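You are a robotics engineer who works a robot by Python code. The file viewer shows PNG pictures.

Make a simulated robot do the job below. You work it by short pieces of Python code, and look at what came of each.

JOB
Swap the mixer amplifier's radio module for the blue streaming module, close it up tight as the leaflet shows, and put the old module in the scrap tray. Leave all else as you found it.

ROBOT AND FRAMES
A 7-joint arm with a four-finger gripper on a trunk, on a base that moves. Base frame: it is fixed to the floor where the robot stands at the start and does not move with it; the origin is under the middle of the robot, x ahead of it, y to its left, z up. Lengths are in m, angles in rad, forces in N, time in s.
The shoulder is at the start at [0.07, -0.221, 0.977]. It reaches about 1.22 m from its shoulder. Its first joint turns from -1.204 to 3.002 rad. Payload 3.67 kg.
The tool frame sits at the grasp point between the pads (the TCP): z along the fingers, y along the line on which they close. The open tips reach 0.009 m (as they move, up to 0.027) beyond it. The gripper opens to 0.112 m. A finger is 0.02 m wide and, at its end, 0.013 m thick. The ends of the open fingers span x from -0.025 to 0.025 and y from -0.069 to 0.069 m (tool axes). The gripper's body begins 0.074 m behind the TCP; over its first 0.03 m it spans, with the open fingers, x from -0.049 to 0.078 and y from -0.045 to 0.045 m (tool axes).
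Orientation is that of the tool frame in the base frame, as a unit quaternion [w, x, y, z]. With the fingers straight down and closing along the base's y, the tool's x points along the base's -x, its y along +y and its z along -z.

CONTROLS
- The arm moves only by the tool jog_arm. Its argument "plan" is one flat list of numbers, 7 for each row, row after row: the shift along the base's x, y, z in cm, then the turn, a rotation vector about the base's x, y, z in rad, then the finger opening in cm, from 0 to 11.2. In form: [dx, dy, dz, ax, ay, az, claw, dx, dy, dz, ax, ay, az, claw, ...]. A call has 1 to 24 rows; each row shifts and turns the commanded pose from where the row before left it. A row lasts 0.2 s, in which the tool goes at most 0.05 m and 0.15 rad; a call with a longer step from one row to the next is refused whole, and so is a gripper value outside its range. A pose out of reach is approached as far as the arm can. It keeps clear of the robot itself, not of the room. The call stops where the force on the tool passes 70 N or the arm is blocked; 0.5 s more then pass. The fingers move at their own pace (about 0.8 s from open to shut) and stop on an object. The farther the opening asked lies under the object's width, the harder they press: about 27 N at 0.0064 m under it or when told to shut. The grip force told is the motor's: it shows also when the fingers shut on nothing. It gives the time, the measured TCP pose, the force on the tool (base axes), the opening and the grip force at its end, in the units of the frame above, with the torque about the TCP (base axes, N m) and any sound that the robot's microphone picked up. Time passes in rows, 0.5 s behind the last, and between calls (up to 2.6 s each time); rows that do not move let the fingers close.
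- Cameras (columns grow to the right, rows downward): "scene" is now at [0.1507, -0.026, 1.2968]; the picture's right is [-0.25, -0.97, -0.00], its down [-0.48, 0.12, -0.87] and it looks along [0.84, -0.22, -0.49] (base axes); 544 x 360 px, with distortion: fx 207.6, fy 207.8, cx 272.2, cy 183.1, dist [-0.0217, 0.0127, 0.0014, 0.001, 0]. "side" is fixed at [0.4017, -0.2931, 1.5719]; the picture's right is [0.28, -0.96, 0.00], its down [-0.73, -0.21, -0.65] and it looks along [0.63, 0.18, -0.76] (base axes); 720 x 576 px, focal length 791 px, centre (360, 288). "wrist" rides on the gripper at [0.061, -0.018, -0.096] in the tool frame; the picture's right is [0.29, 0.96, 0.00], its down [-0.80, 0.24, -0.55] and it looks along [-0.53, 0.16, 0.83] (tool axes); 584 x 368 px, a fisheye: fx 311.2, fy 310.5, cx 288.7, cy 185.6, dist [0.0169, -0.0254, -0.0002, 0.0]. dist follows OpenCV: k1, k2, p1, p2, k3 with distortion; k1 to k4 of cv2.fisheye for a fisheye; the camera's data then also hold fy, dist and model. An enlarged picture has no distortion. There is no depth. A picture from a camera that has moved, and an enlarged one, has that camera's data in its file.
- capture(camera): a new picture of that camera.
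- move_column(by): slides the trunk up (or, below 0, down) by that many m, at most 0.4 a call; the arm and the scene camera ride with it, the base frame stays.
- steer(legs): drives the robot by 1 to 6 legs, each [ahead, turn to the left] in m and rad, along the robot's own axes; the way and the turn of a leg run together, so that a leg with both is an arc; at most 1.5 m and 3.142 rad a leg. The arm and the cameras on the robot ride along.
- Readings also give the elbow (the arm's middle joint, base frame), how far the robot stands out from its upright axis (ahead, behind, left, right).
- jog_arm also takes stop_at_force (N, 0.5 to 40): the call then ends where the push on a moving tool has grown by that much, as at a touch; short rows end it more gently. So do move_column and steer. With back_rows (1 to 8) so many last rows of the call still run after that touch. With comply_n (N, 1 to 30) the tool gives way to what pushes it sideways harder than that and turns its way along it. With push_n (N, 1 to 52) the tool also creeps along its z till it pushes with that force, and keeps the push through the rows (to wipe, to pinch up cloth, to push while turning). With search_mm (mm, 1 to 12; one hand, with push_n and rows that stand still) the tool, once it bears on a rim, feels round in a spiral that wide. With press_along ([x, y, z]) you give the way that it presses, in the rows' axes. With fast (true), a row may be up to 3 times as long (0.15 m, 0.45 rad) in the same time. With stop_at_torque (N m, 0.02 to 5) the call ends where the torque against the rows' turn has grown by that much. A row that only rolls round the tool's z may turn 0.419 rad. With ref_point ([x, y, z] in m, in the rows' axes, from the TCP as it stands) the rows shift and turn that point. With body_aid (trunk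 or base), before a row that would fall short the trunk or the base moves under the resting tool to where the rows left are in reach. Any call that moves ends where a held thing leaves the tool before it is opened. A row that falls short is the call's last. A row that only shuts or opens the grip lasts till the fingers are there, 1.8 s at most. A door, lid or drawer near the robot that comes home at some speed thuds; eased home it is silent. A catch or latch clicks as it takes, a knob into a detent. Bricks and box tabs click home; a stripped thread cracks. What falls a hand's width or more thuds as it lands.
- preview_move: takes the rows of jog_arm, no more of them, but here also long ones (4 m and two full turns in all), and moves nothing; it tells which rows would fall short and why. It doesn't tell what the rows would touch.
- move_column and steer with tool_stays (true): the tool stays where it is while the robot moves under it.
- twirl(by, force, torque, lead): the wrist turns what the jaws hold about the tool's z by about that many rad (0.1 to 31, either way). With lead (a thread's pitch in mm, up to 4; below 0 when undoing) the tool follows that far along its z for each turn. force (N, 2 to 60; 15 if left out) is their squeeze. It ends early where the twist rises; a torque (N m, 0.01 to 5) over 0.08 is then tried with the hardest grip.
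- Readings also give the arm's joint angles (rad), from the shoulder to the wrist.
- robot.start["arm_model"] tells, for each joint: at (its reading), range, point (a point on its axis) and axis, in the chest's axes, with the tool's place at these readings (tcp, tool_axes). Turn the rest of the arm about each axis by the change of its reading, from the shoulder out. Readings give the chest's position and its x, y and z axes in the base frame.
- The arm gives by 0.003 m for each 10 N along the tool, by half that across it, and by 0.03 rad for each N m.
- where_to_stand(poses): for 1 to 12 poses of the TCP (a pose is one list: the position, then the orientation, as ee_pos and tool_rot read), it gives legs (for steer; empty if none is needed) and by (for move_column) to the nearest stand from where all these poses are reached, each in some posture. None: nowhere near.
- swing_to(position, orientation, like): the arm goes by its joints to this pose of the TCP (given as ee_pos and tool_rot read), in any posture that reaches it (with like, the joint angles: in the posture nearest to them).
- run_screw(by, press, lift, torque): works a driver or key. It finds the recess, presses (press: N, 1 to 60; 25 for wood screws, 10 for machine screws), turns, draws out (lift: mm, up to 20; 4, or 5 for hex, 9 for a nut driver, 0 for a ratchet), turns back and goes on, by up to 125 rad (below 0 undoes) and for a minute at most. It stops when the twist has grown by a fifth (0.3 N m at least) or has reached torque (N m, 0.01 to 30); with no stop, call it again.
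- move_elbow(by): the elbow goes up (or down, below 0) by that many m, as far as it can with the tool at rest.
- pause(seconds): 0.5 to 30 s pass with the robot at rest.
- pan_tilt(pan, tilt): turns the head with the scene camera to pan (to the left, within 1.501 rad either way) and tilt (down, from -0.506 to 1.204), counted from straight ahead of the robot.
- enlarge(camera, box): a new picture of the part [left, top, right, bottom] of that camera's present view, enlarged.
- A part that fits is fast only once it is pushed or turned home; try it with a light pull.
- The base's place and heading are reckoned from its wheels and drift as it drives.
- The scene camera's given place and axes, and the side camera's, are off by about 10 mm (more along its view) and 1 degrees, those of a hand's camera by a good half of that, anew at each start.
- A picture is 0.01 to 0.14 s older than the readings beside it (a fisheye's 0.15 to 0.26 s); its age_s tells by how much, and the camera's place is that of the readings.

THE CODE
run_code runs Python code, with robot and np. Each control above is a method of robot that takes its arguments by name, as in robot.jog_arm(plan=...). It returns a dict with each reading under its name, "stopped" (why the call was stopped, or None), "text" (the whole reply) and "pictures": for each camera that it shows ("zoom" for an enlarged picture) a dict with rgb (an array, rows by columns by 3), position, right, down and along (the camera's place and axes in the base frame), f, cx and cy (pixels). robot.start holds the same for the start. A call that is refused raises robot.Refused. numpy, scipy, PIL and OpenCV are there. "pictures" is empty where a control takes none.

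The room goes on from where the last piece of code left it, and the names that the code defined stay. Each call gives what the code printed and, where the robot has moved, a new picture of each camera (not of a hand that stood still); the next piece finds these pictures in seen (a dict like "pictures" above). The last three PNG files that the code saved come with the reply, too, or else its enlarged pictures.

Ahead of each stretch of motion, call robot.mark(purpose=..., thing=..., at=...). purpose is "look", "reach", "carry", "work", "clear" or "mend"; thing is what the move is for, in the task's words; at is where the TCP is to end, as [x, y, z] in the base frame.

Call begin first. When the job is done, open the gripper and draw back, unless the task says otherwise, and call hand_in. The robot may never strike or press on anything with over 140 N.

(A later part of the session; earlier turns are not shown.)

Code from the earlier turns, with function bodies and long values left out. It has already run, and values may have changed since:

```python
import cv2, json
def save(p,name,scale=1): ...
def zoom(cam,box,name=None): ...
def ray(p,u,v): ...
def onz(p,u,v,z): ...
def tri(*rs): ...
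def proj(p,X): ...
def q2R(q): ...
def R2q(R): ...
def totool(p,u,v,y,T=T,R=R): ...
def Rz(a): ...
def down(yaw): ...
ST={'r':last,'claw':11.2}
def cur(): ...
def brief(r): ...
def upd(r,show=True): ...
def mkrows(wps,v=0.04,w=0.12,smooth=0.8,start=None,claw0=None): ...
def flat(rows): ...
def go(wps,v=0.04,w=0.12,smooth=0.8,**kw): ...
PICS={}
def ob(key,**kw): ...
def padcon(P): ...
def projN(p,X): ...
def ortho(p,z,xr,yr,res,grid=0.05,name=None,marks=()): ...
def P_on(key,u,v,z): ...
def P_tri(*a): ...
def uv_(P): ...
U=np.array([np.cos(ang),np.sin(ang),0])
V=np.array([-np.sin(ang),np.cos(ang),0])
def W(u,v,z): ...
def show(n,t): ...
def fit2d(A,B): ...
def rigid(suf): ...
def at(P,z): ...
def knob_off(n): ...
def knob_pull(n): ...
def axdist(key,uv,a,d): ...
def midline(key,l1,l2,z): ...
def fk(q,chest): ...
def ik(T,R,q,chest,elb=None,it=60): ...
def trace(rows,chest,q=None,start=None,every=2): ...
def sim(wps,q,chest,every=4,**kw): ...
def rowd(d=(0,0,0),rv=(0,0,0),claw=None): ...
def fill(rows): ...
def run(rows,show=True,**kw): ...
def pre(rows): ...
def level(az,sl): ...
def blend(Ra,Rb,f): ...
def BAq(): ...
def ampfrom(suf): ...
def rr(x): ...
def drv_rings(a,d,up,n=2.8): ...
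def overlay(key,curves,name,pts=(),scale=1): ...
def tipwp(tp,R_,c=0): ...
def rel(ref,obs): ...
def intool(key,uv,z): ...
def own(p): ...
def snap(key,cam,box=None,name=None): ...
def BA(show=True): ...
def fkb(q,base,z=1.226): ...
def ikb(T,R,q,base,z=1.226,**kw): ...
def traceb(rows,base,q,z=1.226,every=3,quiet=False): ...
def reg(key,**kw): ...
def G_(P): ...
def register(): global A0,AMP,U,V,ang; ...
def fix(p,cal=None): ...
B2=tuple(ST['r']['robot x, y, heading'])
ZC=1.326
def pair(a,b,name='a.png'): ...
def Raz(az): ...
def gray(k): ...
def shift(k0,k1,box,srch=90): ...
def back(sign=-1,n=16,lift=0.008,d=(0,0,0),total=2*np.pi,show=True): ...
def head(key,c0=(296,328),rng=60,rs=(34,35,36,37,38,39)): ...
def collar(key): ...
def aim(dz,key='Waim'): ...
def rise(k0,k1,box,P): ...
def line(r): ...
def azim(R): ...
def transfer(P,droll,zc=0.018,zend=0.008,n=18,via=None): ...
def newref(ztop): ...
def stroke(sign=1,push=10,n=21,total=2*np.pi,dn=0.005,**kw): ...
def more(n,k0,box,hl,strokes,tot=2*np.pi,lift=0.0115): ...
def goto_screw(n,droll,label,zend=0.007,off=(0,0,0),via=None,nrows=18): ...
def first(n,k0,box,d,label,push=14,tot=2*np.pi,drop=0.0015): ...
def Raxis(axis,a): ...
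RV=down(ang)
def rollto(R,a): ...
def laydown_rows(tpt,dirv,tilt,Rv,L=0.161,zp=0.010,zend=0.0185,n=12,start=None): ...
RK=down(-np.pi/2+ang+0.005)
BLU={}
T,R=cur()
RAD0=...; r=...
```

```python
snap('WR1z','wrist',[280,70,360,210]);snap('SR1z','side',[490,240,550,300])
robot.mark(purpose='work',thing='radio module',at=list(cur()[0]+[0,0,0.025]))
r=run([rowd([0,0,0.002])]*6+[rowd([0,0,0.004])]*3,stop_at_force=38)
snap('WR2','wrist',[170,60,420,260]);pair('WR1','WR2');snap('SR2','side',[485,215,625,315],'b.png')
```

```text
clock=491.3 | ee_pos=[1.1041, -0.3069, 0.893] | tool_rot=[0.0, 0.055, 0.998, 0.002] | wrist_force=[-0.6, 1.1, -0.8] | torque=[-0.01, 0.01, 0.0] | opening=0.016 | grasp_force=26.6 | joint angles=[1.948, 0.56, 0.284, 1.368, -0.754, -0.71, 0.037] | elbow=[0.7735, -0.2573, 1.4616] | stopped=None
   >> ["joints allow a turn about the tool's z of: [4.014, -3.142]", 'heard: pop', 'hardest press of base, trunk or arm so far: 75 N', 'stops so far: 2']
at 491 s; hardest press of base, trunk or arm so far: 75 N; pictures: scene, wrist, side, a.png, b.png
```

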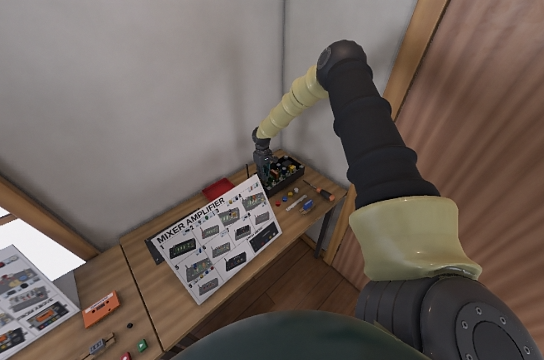

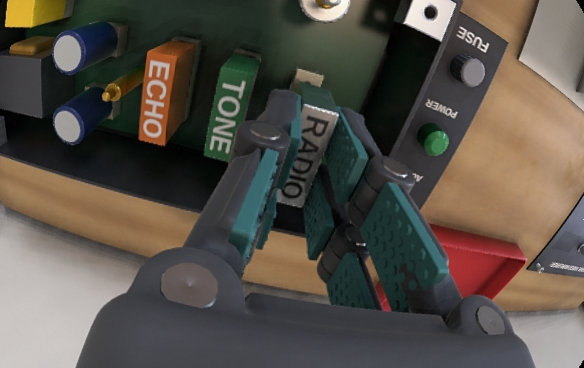

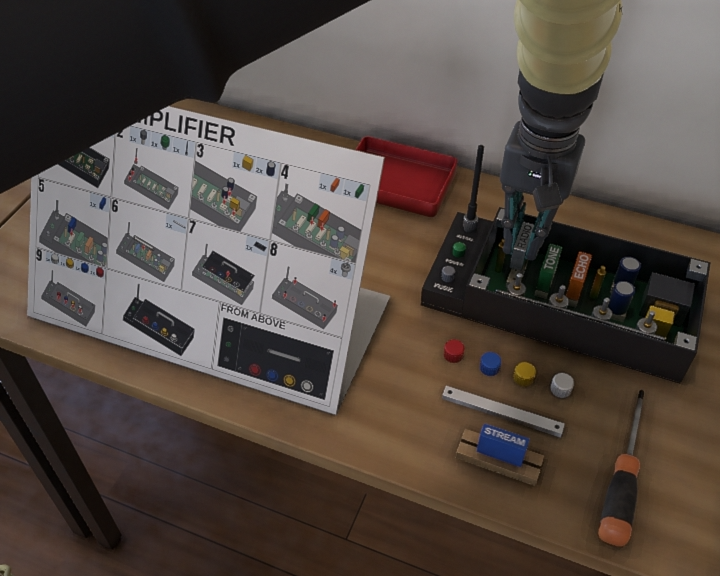

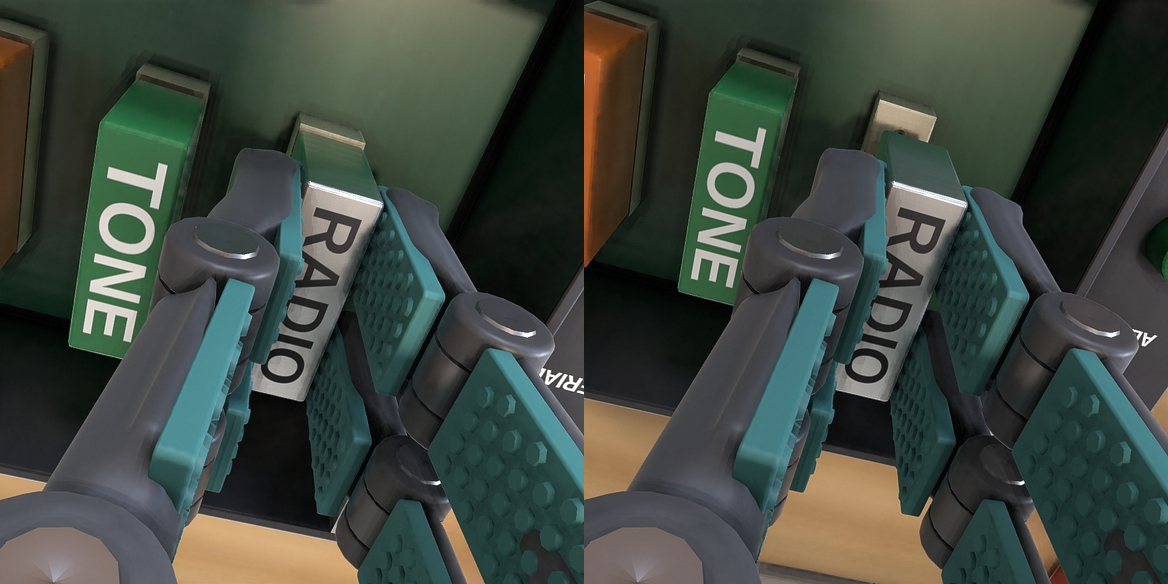

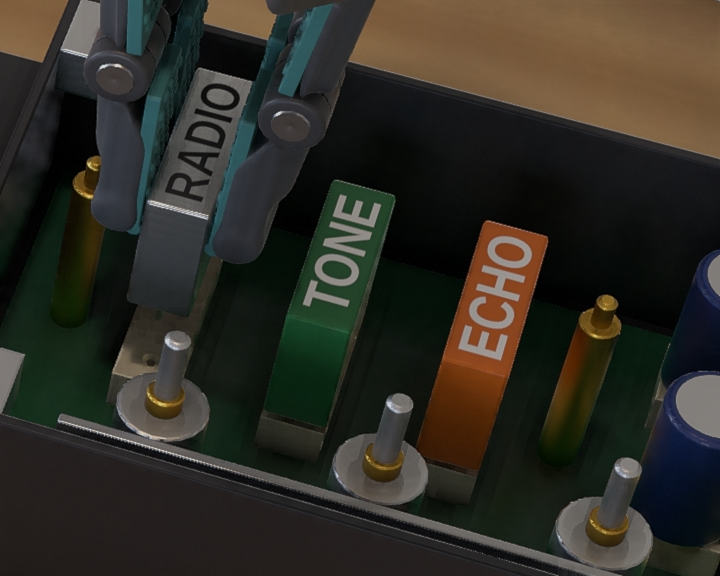

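```python
snap('ST0','side',[340,120,480,230],'a.png');snap('Sall','side')
for uv in [(362,137),(458,158),(436,207)]: print(uv_(P_on('Sall',*uv,0.825)))
T,R=cur()
RT=Raxis(U,-0.55)@RV;print('tool z',RT[:,2],RT[:,2]@V)
tip=W(0.198,0.215,0.8025);tgt=tip-RT[:,2]*0.060;print(uv_(tgt))
rows=mkrows([(T+[0,0,0.06],RV,0),(W(0.15,0.035,0.985),RV,0),(W(0.19,0.12,0.99),blend(RV,RT,0.3),0),(W(0.198,0.23,0.95),blend(RV,RT,0.9),0),(tgt+[0,0,0.012],RT,0)],v=0.04)
q=np.array(ST['r']['joint angles']);print(len(rows),traceb(fill(rows),B2,q,ZC))
P=T+np.cumsum(np.array([r_[:3] for r_ in rows]),0)/100
print(np.round([uv_(p) for p in P],3))
```

```text
[0.2519 0.3107 0.825 ]
[0.2603 0.1597 0.825 ]
[0.147  0.1555 0.825 ]
tool z [-0.0629 -0.5189 -0.8525] -0.5226872289306593
[0.198  0.2464 0.8537]
1 [ 1.98  0.56  0.28  1.38 -0.75 -0.73  0.04] elb uvz [-0.25  0.03  1.47] wr [0.09 0.02 1.13] [] 0.0
4 [ 2.    0.5   0.33  1.27 -0.7  -0.86  0.04] elb uvz [-0.24  0.06  1.49] wr [0.15 0.05 1.2 ] [] 0.0
7 [ 2.    0.22  0.24  1.26 -0.77 -0.84  0.31] elb uvz [-0.17  0.19  1.5 ] wr [0.19 0.2  1.19] [] 0.0
10 [ 1.9  -0.07  0.11  1.23 -0.84 -0.85  0.59] elb uvz [-0.13  0.33  1.46] wr [0.2  0.34 1.11] [] 0.0
12 [ 1.81 -0.12  0.08  1.16 -0.86 -0.85  0.64] elb uvz [-0.12  0.35  1.41] wr [0.2  0.36 1.05] [] 0.0
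12 (array([ 1.8082, -0.121 ,  0.0838,  1.1608, -0.8592, -0.8494,  0.6443]), np.float64(0.02943230817588236))
[[0.085 0.02  0.912]
 [0.095 0.022 0.945]
 [0.118 0.029 0.968]
 [0.146 0.045 0.981]
 [0.167 0.074 0.986]
 [0.182 0.109 0.986]
 [0.19  0.145 0.98 ]
 [0.194 0.181 0.967]
 [0.197 0.213 0.949]
 [0.198 0.232 0.921]
 [0.198 0.242 0.885]
 [0.198 0.246 0.866]]
at 491 s; hardest press of base, trunk or arm so far: 75 N; pictures: a.png
```

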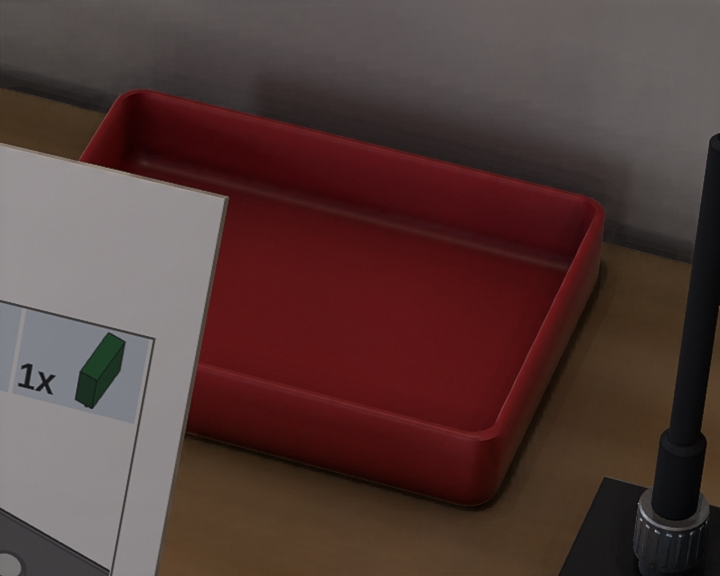

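```python
T,R=cur()
RT=Raxis(U,-0.65)@RV
tip=W(0.202,0.212,0.8025);tgt=tip-RT[:,2]*0.060;print(uv_(tgt))
rows=mkrows([(T+[0,0,0.06],RV,0),(W(0.15,0.035,0.985),RV,0),(W(0.19,0.12,0.99),blend(RV,RT,0.35),0),(W(0.202,0.232,0.95),blend(RV,RT,0.9),0),(tgt+[0,0,0.012],RT,0)],v=0.04)
robot.mark(purpose='carry',thing='old radio module to scrap tray',at=list(tgt))
r=run(rows,show=False);print(line(r))
snap('ST1','side',[350,130,450,210],'a.png')
r=run([rowd([0,0,-0.003])]*7,stop_at_force=2.5)
snap('ST2','side',[350,130,450,210],'b.png');snap('SK0','side',[495,245,555,293],'c.png')
```

```text
[0.202  0.2483 0.8503]
t=494.9 z=0.8607 F=[0.9, -0.4, 0.2] M=[0.03, 0.01, -0.01] op=0.016 j7=0.691 elbv=0.37 []
clock=496.5 | ee_pos=[1.2508, -0.0924, 0.8508] | tool_rot=[-0.02, 0.059, 0.946, -0.317] | wrist_force=[-0.2, 0.3, 1.5] | torque=[-0.04, 0.04, -0.03] | opening=0.016 | grasp_force=26.7 | joint angles=[1.752, -0.173, 0.035, 1.098, -0.885, -0.902, 0.691] | elbow=[0.9499, 0.0673, 1.3861] | stopped=stopped in row 5: the force on the tool changed by as much as was asked; the commanded pose now lies on the row's line, as far along as the tool got
   >> ["joints allow a turn about the tool's z of: [2.618, -3.84]", 'hardest press of base, trunk or arm so far: 75 N', 'stops so far: 2', "stopped in row 5: the force on the tool changed by as much as was asked; the commanded pose now lies on the row's line, as far along as the tool got"]
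at 496 s; hardest press of base, trunk or arm so far: 75 N; pictures: scene, wrist, side, a.png, b.png, c.png
```

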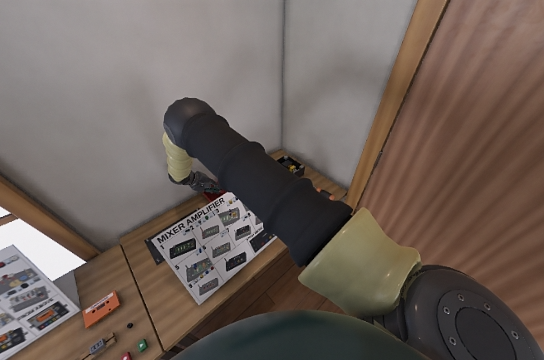

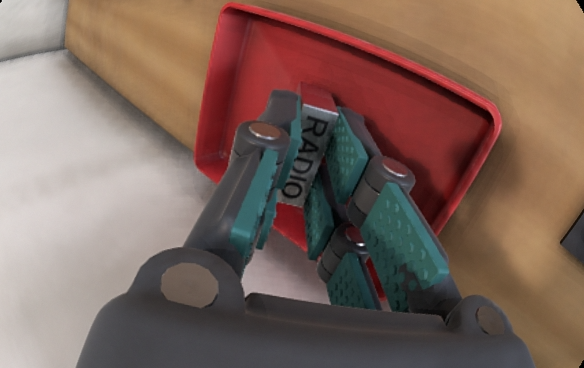

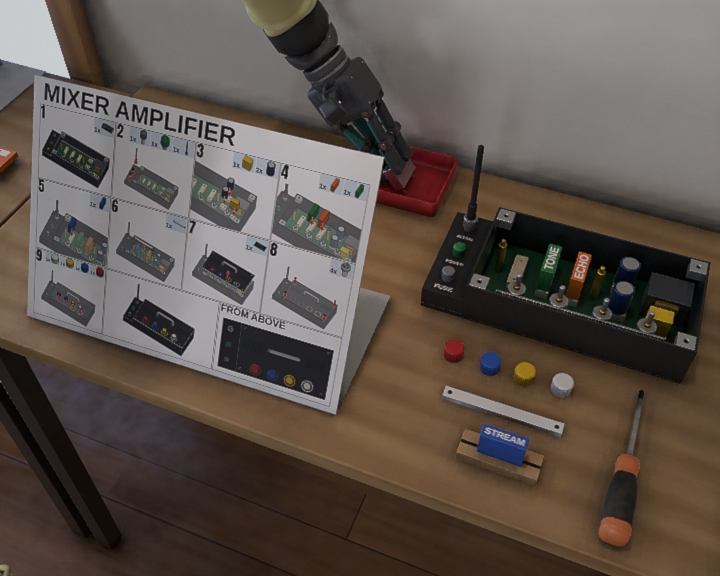

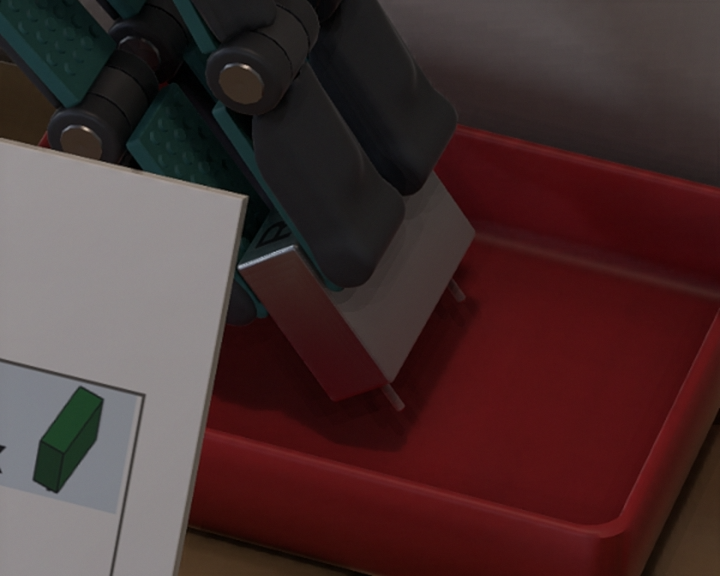

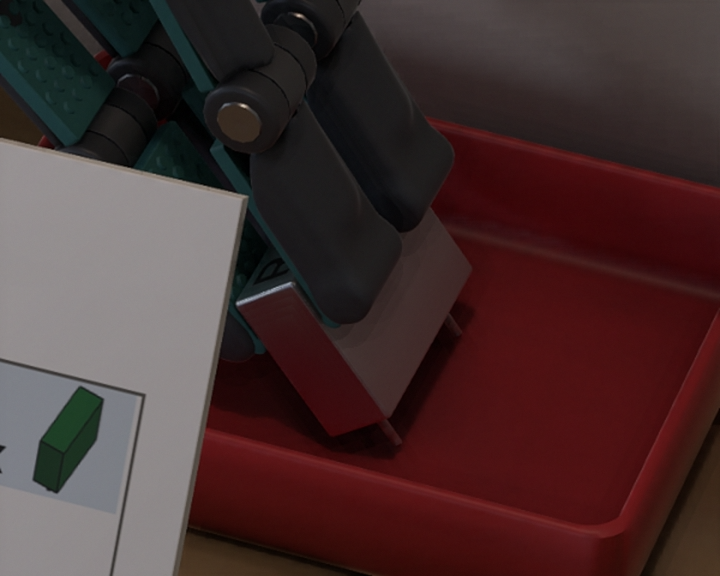

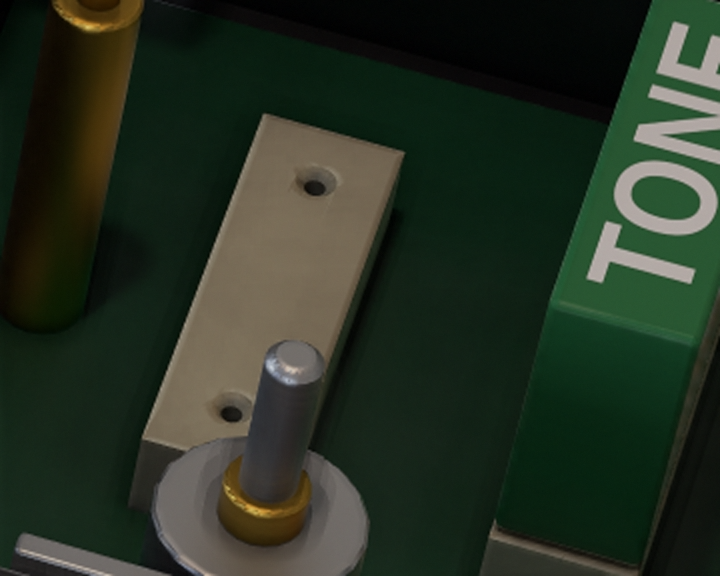

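```python
T,R=cur()
BC=np.mean([BLU[k] for k in ('FL','BL','FR','BR')],0);tgt=at(BC,0.897);print(uv_(tgt))
rows=[rowd(claw=3.0),rowd(-R[:,2]*0.008),rowd(-R[:,2]*0.015)]
S=T-R[:,2]*0.023
rows+=mkrows([(S-R[:,2]*0.02+[0,0,0.04],blend(RT,RV,0.1),3.0),(W(0.195,0.20,1.0),blend(RT,RV,0.6),3.0),(W(0.175,0.09,1.02),RV,3.0),(W(0.09,0.0,1.01),blend(RV,RK,0.3),3.0),(W(-0.16,-0.033,0.975),blend(RV,RK,0.97),3.0),(at(BC,0.93),RK,3.0),(tgt,RK,3.0)],v=0.044,w=0.135,start=(S,R),claw0=3.0)
q=np.array(ST['r']['joint angles']);print(len(rows),traceb(fill(rows),B2,q,ZC,quiet=True))
P=T+np.cumsum(np.array([r_[:3] for r_ in rows]),0)/100
print(np.round([uv_(p) for p in P],3))
robot.mark(purpose='clear',thing='old radio module',at=list(S))
r=run(rows[:3],show=False);print(line(r))
robot.mark(purpose='reach',thing='blue streaming module',at=list(at(BC,0.864)))
r=run(rows[3:])
snap('WS1','wrist',[170,60,420,260],'a.png');snap('ST3','side',[350,130,470,220],'b.png')
```

```text
[-0.1854 -0.0335  0.897 ]
24 (array([ 2.2462,  0.5429, -0.287 ,  1.9253, -0.4106, -0.2329,  1.2196]), np.float64(0.02865667946401272))
[[ 0.204  0.25   0.851]
 [ 0.204  0.255  0.857]
 [ 0.204  0.264  0.869]
 [ 0.203  0.266  0.889]
 [ 0.202  0.261  0.927]
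 [ 0.199  0.239  0.959]
 [ 0.195  0.208  0.986]
 [ 0.19   0.171  1.003]
 [ 0.182  0.131  1.012]
 [ 0.169  0.095  1.017]
 [ 0.15   0.065  1.017]
 [ 0.127  0.039  1.014]
 [ 0.102  0.017  1.011]
 [ 0.075  0.001  1.008]
 [ 0.044 -0.006  1.004]
 [ 0.013 -0.01   0.999]
 [-0.018 -0.014  0.995]
 [-0.049 -0.018  0.99 ]
 [-0.081 -0.023  0.986]
 [-0.112 -0.027  0.981]
 [-0.142 -0.03   0.973]
 [-0.167 -0.033  0.952]
 [-0.181 -0.033  0.917]
 [-0.185 -0.034  0.897]]
t=497.8 z=0.8701 F=[0.0, 0.6, 0.7] M=[-0.01, -0.01, 0.01] op=0.0302 j7=0.696 elbv=0.38 []
clock=502.5 | ee_pos=[0.8282, -0.3264, 0.9001] | tool_rot=[-0.001, 0.747, 0.665, -0.004] | wrist_force=[0.2, -0.6, 0.4] | torque=[-0.04, 0.01, -0.03] | opening=0.0302 | grasp_force=0.1 | joint angles=[2.25, 0.527, -0.297, 1.934, -0.375, -0.229, 1.194] | elbow=[0.7186, -0.2464, 1.582] | stopped=None
   >> ["joints allow a turn about the tool's z of: [3.142, -4.887]", 'hardest press of base, trunk or arm so far: 75 N', 'stops so far: 2']
at 503 s; hardest press of base, trunk or arm so far: 75 N; pictures: scene, wrist, side, a.png, b.png
```

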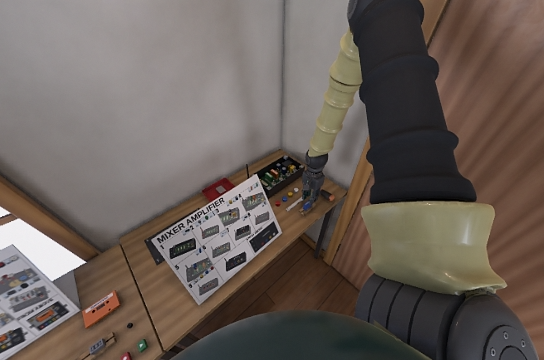

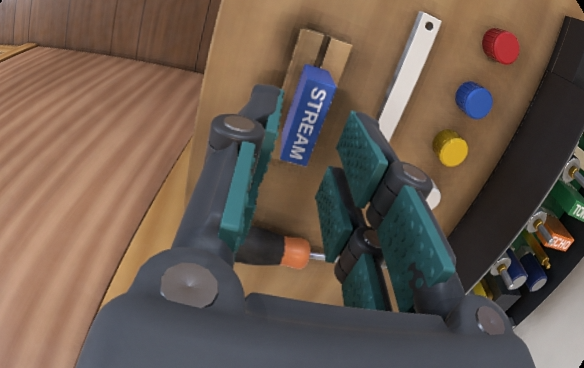

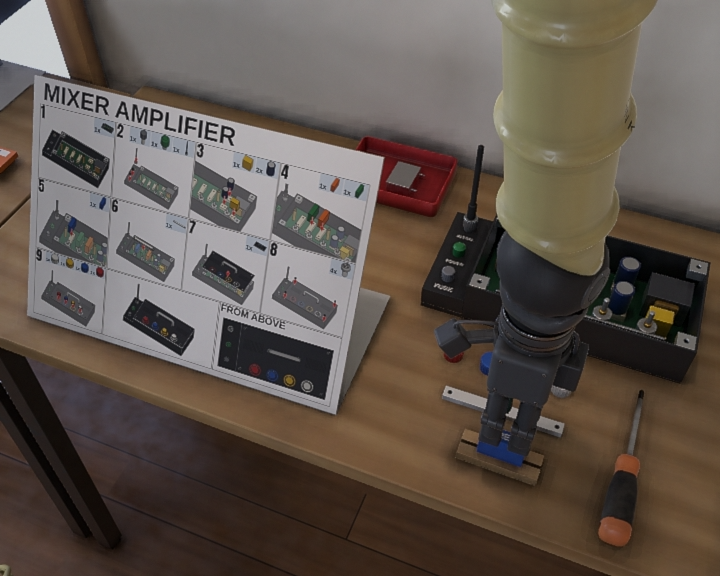

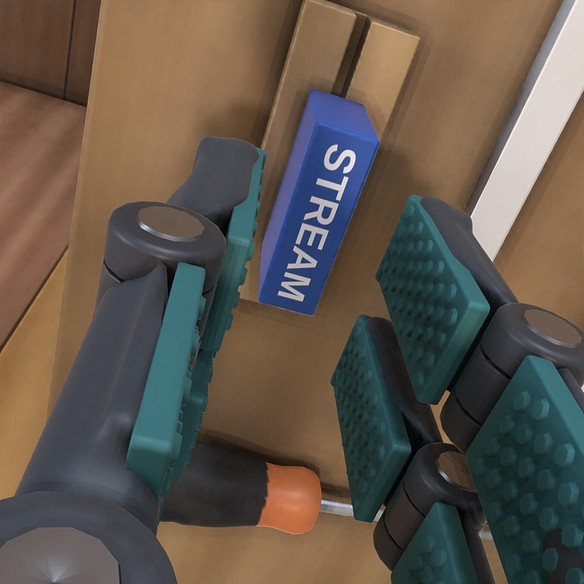

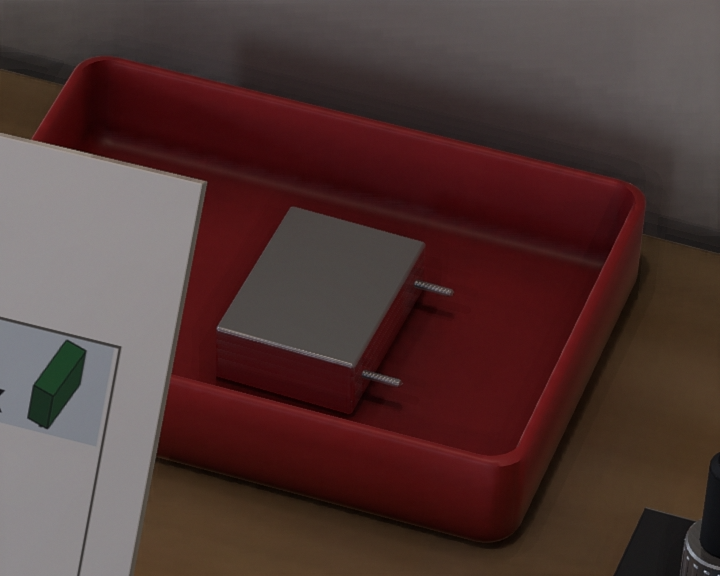

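```python
T,R=cur();print(uv_(T))
for zt in (0.051,0.053,0.055):
    c=np.array([intool('WS1',uv,zt)*1000 for uv in [(316,122),(379,141),(313,316),(259,302)]]);print(zt,np.round(c,1).tolist(),np.round(c.mean(0),1),np.linalg.norm(c[0]-c[3]),np.linalg.norm(c[1]-c[2]))
for zt in (0.014,0.015,0.016,0.017):
    c=np.array([intool('WR1',uv,zt)*1000 for uv in [(309,181),(383,204),(304,402)]]);print(zt,np.round(c,1).tolist(),np.linalg.norm(c[1]-c[2]))
for n,(a,b) in dict(FL=((316,122),(191,194)),BL=((379,141),(332,229)),FR=((259,302),(207,492)),BR=((313,316),(317,514))).items():
    show(n,P_tri(('WS1',*a),('WS0',*b)))
snap('L5','side',[30,175,115,265],'a.png')
```

```text
[-0.1877 -0.033   0.9001]
0.051 [[27.1, -4.5, 51.0], [27.2, 11.0, 51.0], [-22.3, 11.2, 51.0], [-22.3, -4.3, 51.0]] [ 2.4  3.3 51. ] 49.395061466027315 49.49929680128599
0.053 [[26.7, -4.3, 53.0], [26.8, 11.5, 53.0], [-23.4, 11.6, 53.0], [-23.4, -4.0, 53.0]] [ 1.7  3.7 53. ] 50.03569898599971 50.1412862188913
0.055 [[26.2, -4.0, 55.0], [26.3, 11.9, 55.0], [-24.5, 12.1, 55.0], [-24.5, -3.7, 55.0]] [ 0.9  4.1 55. ] 50.676336505972095 50.78327563649662
0.014 [[25.0, -7.2, 14.0], [24.8, 7.5, 14.0], [-24.4, 7.9, 14.0]] 49.15156886822803
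0.015 [[24.7, -7.0, 15.0], [24.5, 7.8, 15.0], [-25.1, 8.1, 15.0]] 49.57092953404121
0.016 [[24.4, -6.9, 16.0], [24.2, 8.1, 16.0], [-25.8, 8.4, 16.0]] 49.99029019985439
0.017 [[24.1, -6.7, 17.0], [23.9, 8.4, 17.0], [-26.6, 8.7, 17.0]] 50.4096508656676
FL [ 0.8265 -0.299   0.8491] [-0.1927 -0.006   0.8491] [0.0008 0.0008]
BL [ 0.8419 -0.3005  0.8493] [-0.1772 -0.0057  0.8493] [0.0008 0.0008]
FR [ 0.821  -0.3476  0.8497] [-0.1924 -0.055   0.8497] [0.0005 0.0005]
BR [ 0.8364 -0.3494  0.8497] [-0.1769 -0.0548  0.8497] [0.0006 0.0006]
at 503 s; hardest press of base, trunk or arm so far: 75 N; pictures: a.png
```

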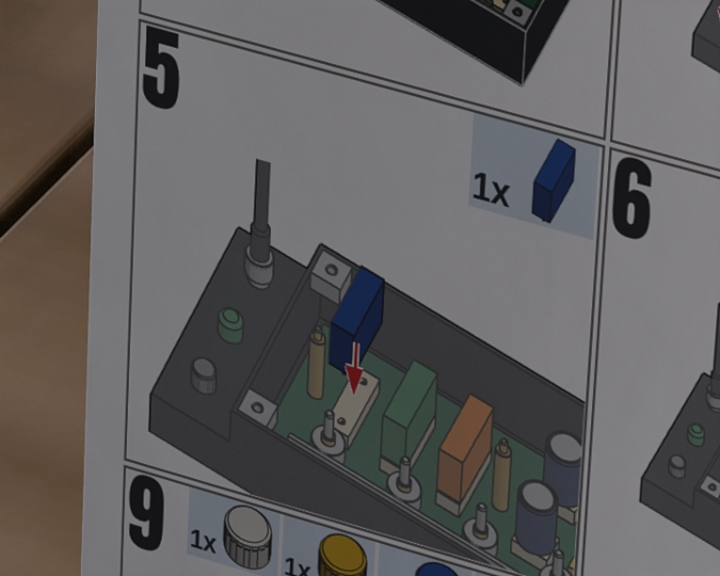

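```python
T,R=cur();d=R@np.array([0.0025,0.0030,0.0365])
r=run([rowd([d[0]*0.8,d[1]*0.8,d[2]*0.35]),rowd([d[0]*0.2,d[1]*0.2,d[2]*0.45]),rowd([0,0,d[2]*0.2],claw=2.4),rowd()])
snap('WS2','wrist',[170,60,420,260]);pair('WR1','WS2')
```

```text
clock=503.5 | ee_pos=[0.8325, -0.3247, 0.8624] | tool_rot=[-0.002, 0.747, 0.665, -0.004] | wrist_force=[-0.1, -0.2, 0.0] | torque=[0.01, 0.0, 0.0] | opening=0.0247 | grasp_force=0.1 | joint angles=[2.166, 0.534, -0.262, 1.897, -0.363, -0.194, 1.192] | elbow=[0.7327, -0.2461, 1.5512] | stopped=None
   >> ["joints allow a turn about the tool's z of: [3.142, -4.887]", 'hardest press of base, trunk or arm so far: 75 N', 'stops so far: 2']
at 504 s; hardest press of base, trunk or arm so far: 75 N; pictures: scene, wrist, side, a.png
```

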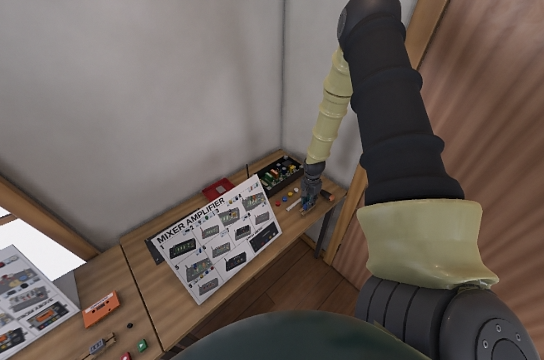

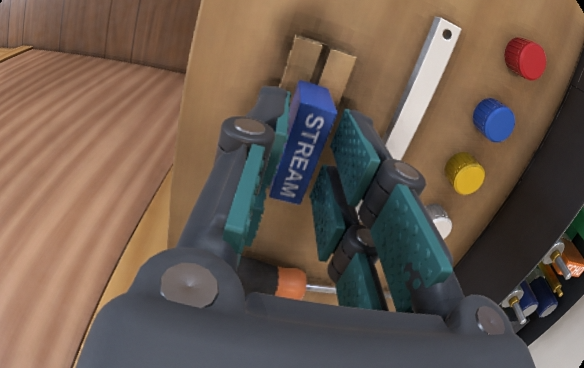

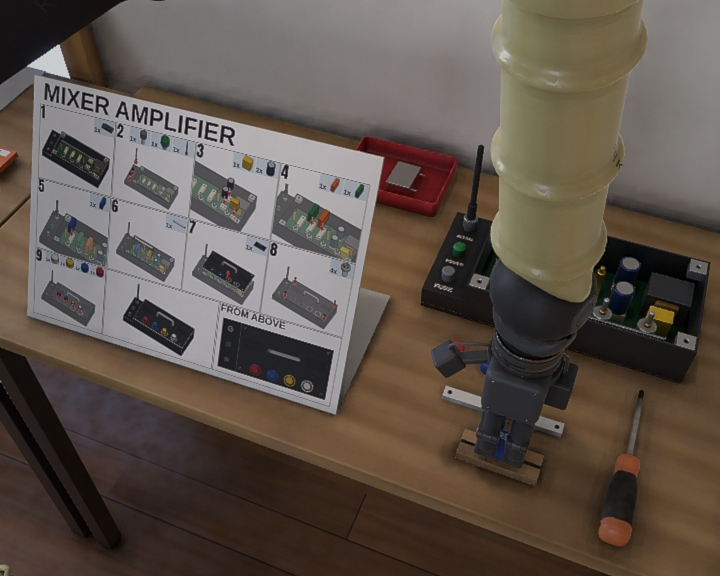

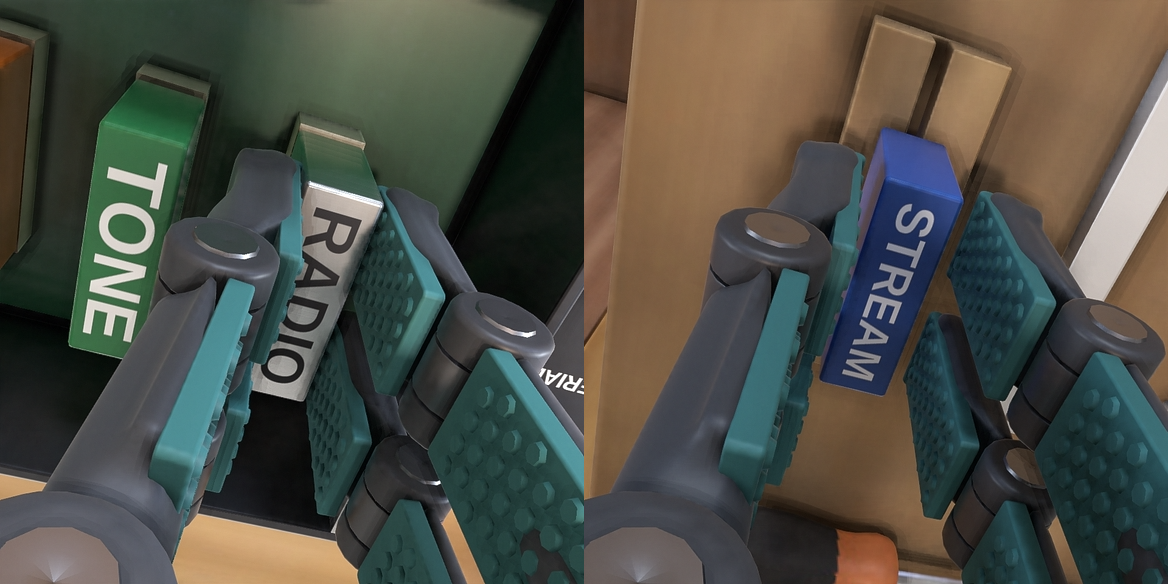

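```python
T,R=cur()
r=run([rowd(R@np.array([0.0008,-0.0007,0]),claw=1.9),rowd(claw=0),rowd()],show=False);print(line(r))
robot.mark(purpose='carry',thing='blue streaming module',at=list(RAD0[0]))
r=run([rowd([0,0,0.003]),rowd([0,0,0.005]),rowd([0,0,0.007])],stop_at_force=10)
snap('WS3','wrist',[170,60,420,260]);pair('WR1','WS3');snap('SS3','side',[445,405,555,495],'b.png')
```

```text
t=504.4 z=0.8638 F=[0.3, 0.9, -1.0] M=[0.01, 0.01, -0.04] op=0.0166 j7=1.192 elbv=0.03 []
clock=505.5 | ee_pos=[0.833, -0.3258, 0.8776] | tool_rot=[-0.001, 0.747, 0.665, -0.004] | wrist_force=[-1.1, 0.1, -0.2] | torque=[-0.03, 0.01, 0.02] | opening=0.0157 | grasp_force=26.9 | joint angles=[2.197, 0.529, -0.274, 1.911, -0.36, -0.206, 1.189] | elbow=[0.7247, -0.2489, 1.5616] | stopped=None
   >> ["joints allow a turn about the tool's z of: [3.142, -4.887]", 'hardest press of base, trunk or arm so far: 75 N', 'stops so far: 2']
at 505 s; hardest press of base, trunk or arm so far: 75 N; pictures: scene, wrist, side, a.png, b.png
```

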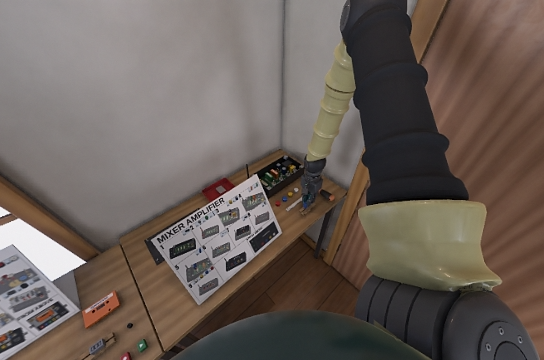

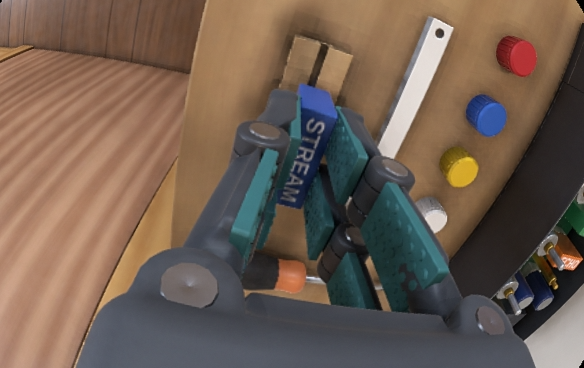

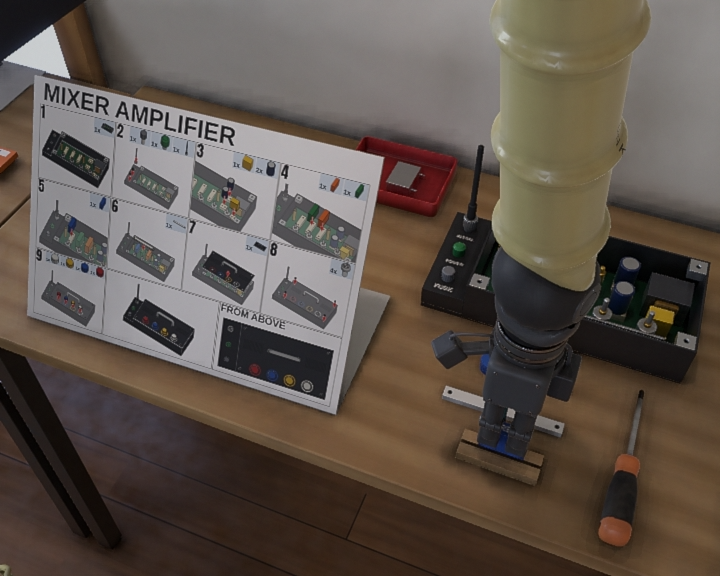

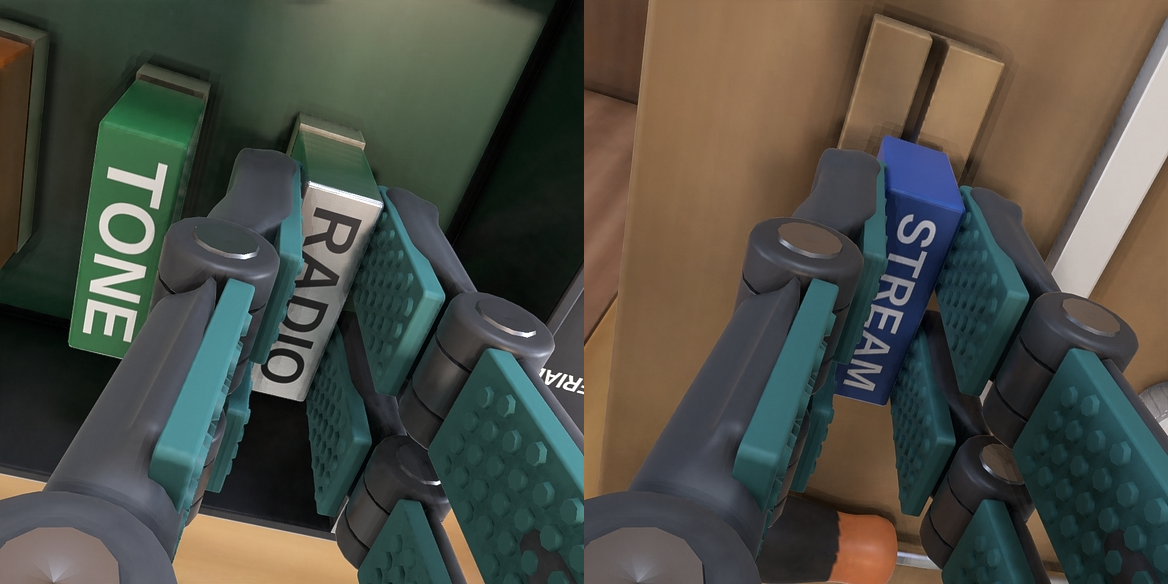

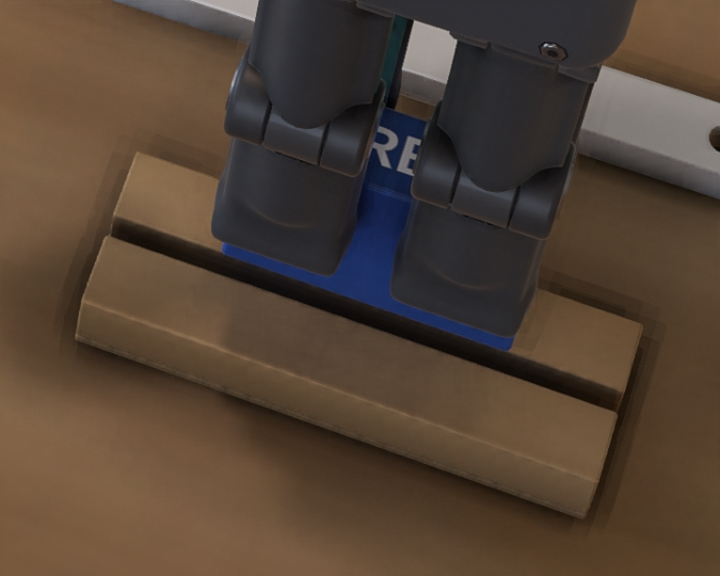

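```python
T,R=cur();Ts,Rs=RAD0;Rs=Rz(0.008)@RV
tgt=Ts-0.001*U+[0,0,0.025]
rows=mkrows([(T+[0,0,0.06],blend(RK,Rs,0.05),0),(W(-0.10,-0.015,0.975),blend(RK,Rs,0.4),0),(at(tgt,0.98)-0.02*U,blend(RK,Rs,0.97),0),(at(tgt,0.95),Rs,0),(tgt,Rs,0)],v=0.036,w=0.135)
q=np.array(ST['r']['joint angles']);print(len(rows),traceb(fill(rows),B2,q,ZC,quiet=True))
P=T+np.cumsum(np.array([r_[:3] for r_ in rows]),0)/100
print(np.round([uv_(p) for p in P],3))
```

```text
16 (array([ 1.9439,  0.569 ,  0.2987,  1.3726, -0.7796, -0.7151,  0.0571]), np.float64(0.0184631766948971))
[[-0.183 -0.032  0.895]
 [-0.178 -0.031  0.925]
 [-0.165 -0.028  0.944]
 [-0.146 -0.024  0.954]
 [-0.125 -0.02   0.963]
 [-0.104 -0.016  0.971]
 [-0.081 -0.011  0.975]
 [-0.057 -0.006  0.976]
 [-0.033 -0.     0.977]
 [-0.008  0.005  0.978]
 [ 0.016  0.011  0.978]
 [ 0.041  0.016  0.978]
 [ 0.063  0.019  0.968]
 [ 0.078  0.021  0.944]
 [ 0.083  0.021  0.911]
 [ 0.083  0.021  0.893]]
at 505 s; hardest press of base, trunk or arm so far: 75 N; pictures: none, as the robot has not moved
```

```python
r=run(rows)
snap('WS4','wrist',[170,60,420,260]);pair('WR2','WS4');snap('SS4','side',[485,215,625,315]);pair('SR2','SS4','b.png')
def shiftpx(k0,k1,box,pad=25):
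    a=cv2.cvtColor(PICS[k0]['rgb'],cv2.COLOR_RGB2GRAY).astype(np.float32);b=cv2.cvtColor(PICS[k1]['rgb'],cv2.COLOR_RGB2GRAY).astype(np.float32)
    l,t,r_,bt=box;tp=a[t:bt,l:r_];L=max(l-pad,0);Tt=max(t-pad,0);m=cv2.matchTemplate(b[Tt:bt+pad,L:r_+pad],tp,cv2.TM_CCOEFF_NORMED)
    _,s,_,(x,y)=cv2.minMaxLoc(m)
    def sub(v):
        den=v[0]-2*v[1]+v[2];return 0.5*(v[0]-v[2])/den if den else 0
    fx=sub(m[y,x-1:x+2]) if 0<x<m.shape[1]-1 else 0;fy=sub(m[y-1:y+2,x]) if 0<y<m.shape[0]-1 else 0
    return np.array([L+x+fx-l,Tt+y+fy-t]),s
print(shiftpx('WR2','WS4',(110,120,190,200)),shiftpx('WR2','WS4',(105,220,155,305)),shiftpx('WR2','WS4',(285,85,360,125)),shiftpx('WR2','WS4',(150,40,220,90)))
```

```text
clock=509.1 | ee_pos=[1.1039, -0.3046, 0.8928] | tool_rot=[0.0, 0.058, 0.998, 0.001] | wrist_force=[-0.7, -0.5, 0.5] | torque=[-0.03, 0.0, 0.01] | opening=0.0157 | grasp_force=26.7 | joint angles=[1.939, 0.571, 0.3, 1.37, -0.778, -0.712, 0.056] | elbow=[0.7707, -0.2611, 1.4593] | stopped=None
   >> ["joints allow a turn about the tool's z of: [4.014, -3.142]", 'hardest press of base, trunk or arm so far: 75 N', 'stops so far: 2']
(array([-5.0156,  6.495 ], dtype=float32), 0.9840710163116455) (array([-4.2478,  6.4032], dtype=float32), 0.9737768173217773) (array([-3.9438,  4.7613], dtype=float32), 0.9913626909255981) (array([-4.9324,  5.3324], dtype=float32), 0.9547606110572815)
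at 509 s; hardest press of base, trunk or arm so far: 75 N; pictures: scene, wrist, side, a.png, b.png
```

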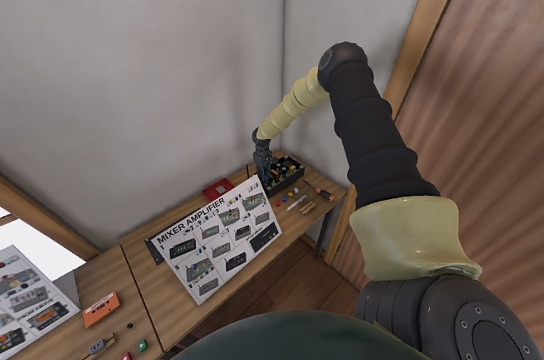

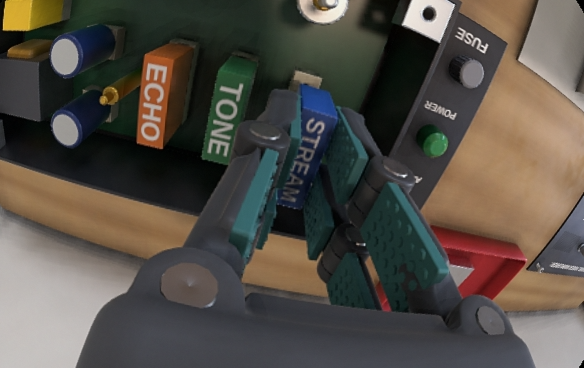

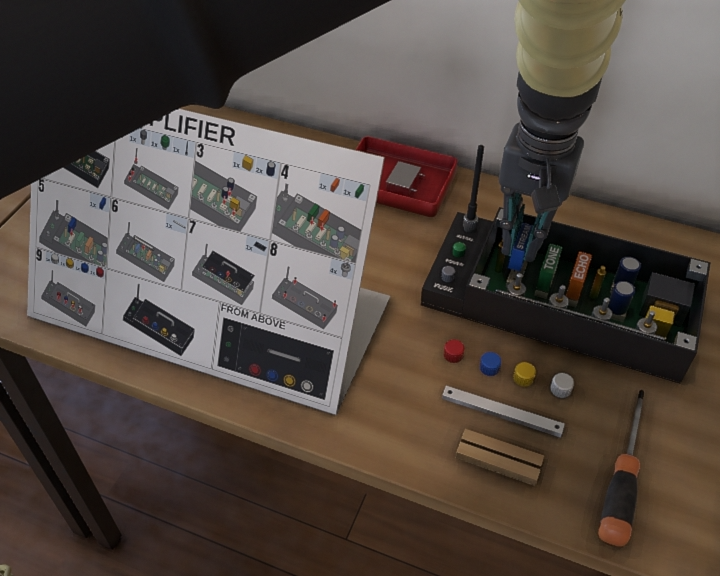

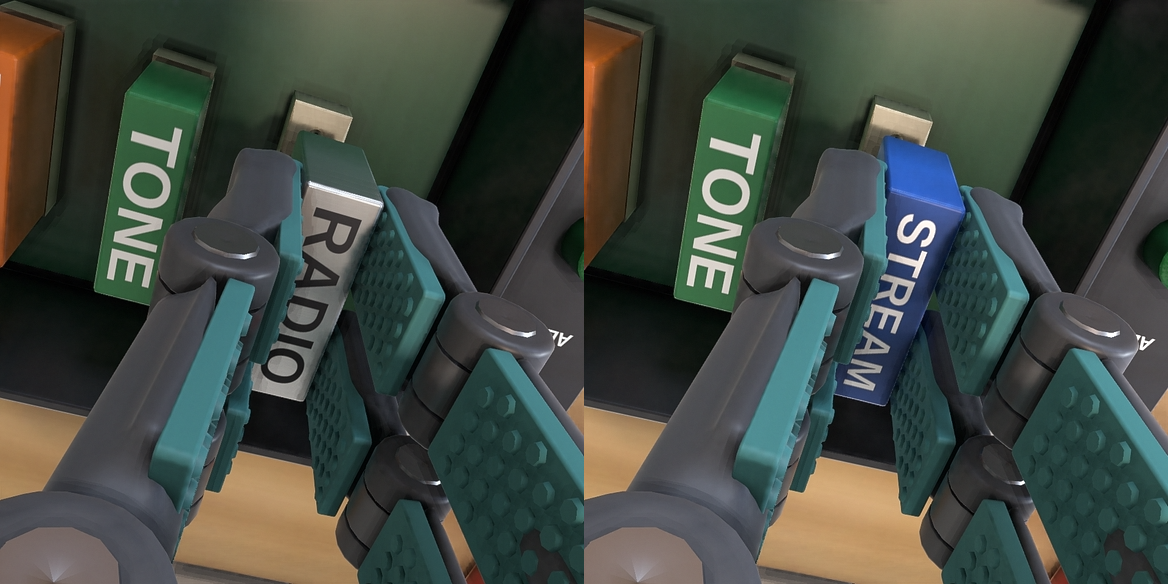

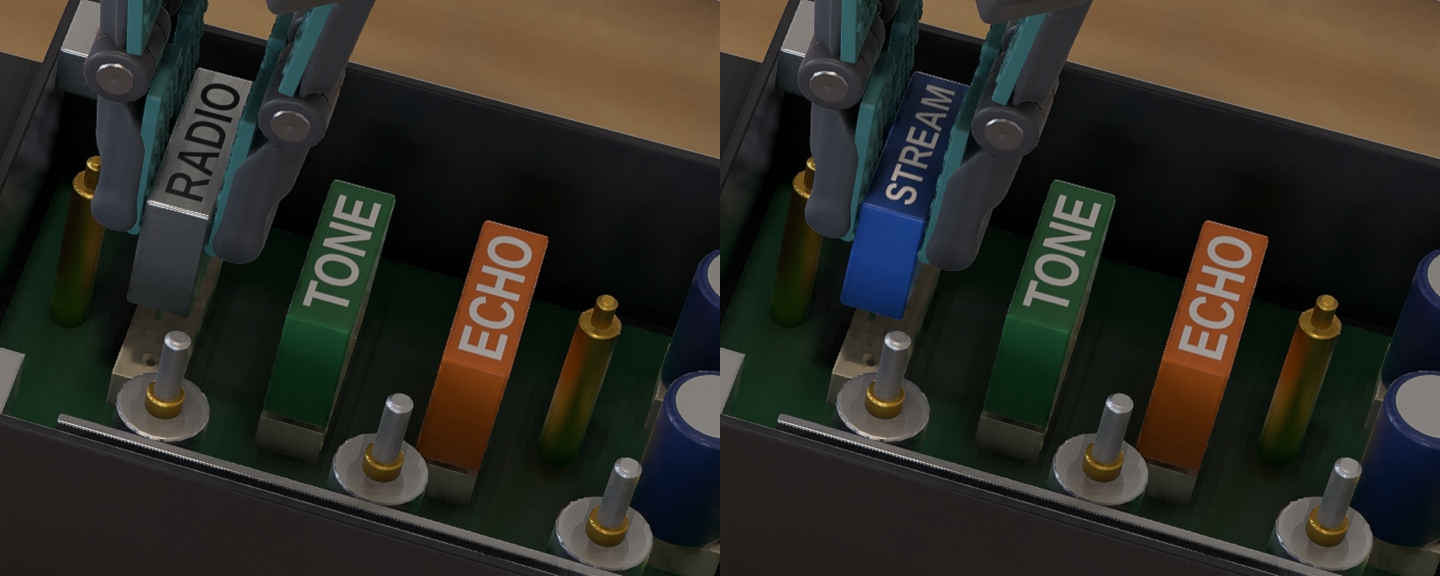

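```python
ds=intool('WS4',(322-3.94,105+4.76),0.0775)-intool('WR2',(322,105),0.0775)
dm=intool('WS4',(302,137),0.052)-intool('WR2',(303,133),0.052)
print(ds*1000,dm*1000)
T,R=cur();d=R@np.array([ds[0]+0.001,ds[1],0]);d[2]=0;print(d)
robot.mark(purpose='work',thing='blue streaming module',at=list(RAD0[0]))
r=run([rowd(d+[0,0,-0.005]),rowd([0,0,-0.005])]+[rowd([0,0,-0.002])]*8,stop_at_force=6)
snap('WS5','wrist',[170,60,420,260]);pair('WR1','WS5');snap('SS5','side',[485,215,625,315]);pair('SR1','SS5','b.png')
```

```text
[-1.4546 -0.6166 -0.    ] [-0.9436  0.0579 -0.    ]
[ 0.0004 -0.0007  0.    ]
clock=511.2 | ee_pos=[1.1023, -0.3072, 0.8746] | tool_rot=[0.002, 0.058, 0.998, 0.002] | wrist_force=[2.1, -1.7, -2.2] | torque=[-0.06, -0.13, 0.04] | opening=0.0157 | grasp_force=27.0 | joint angles=[1.913, 0.567, 0.3, 1.356, -0.773, -0.693, 0.049] | elbow=[0.7781, -0.2587, 1.4472] | stopped=stopped in row 8: the force on the tool changed by as much as was asked; the commanded pose now lies on the row's line, as far along as the tool got
   >> ["joints allow a turn about the tool's z of: [4.014, -3.142]", 'hardest press of base, trunk or arm so far: 75 N', 'stops so far: 2', "stopped in row 8: the force on the tool changed by as much as was asked; the commanded pose now lies on the row's line, as far along as the tool got"]
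at 511 s; hardest press of base, trunk or arm so far: 75 N; pictures: scene, wrist, side, a.png, b.png
```

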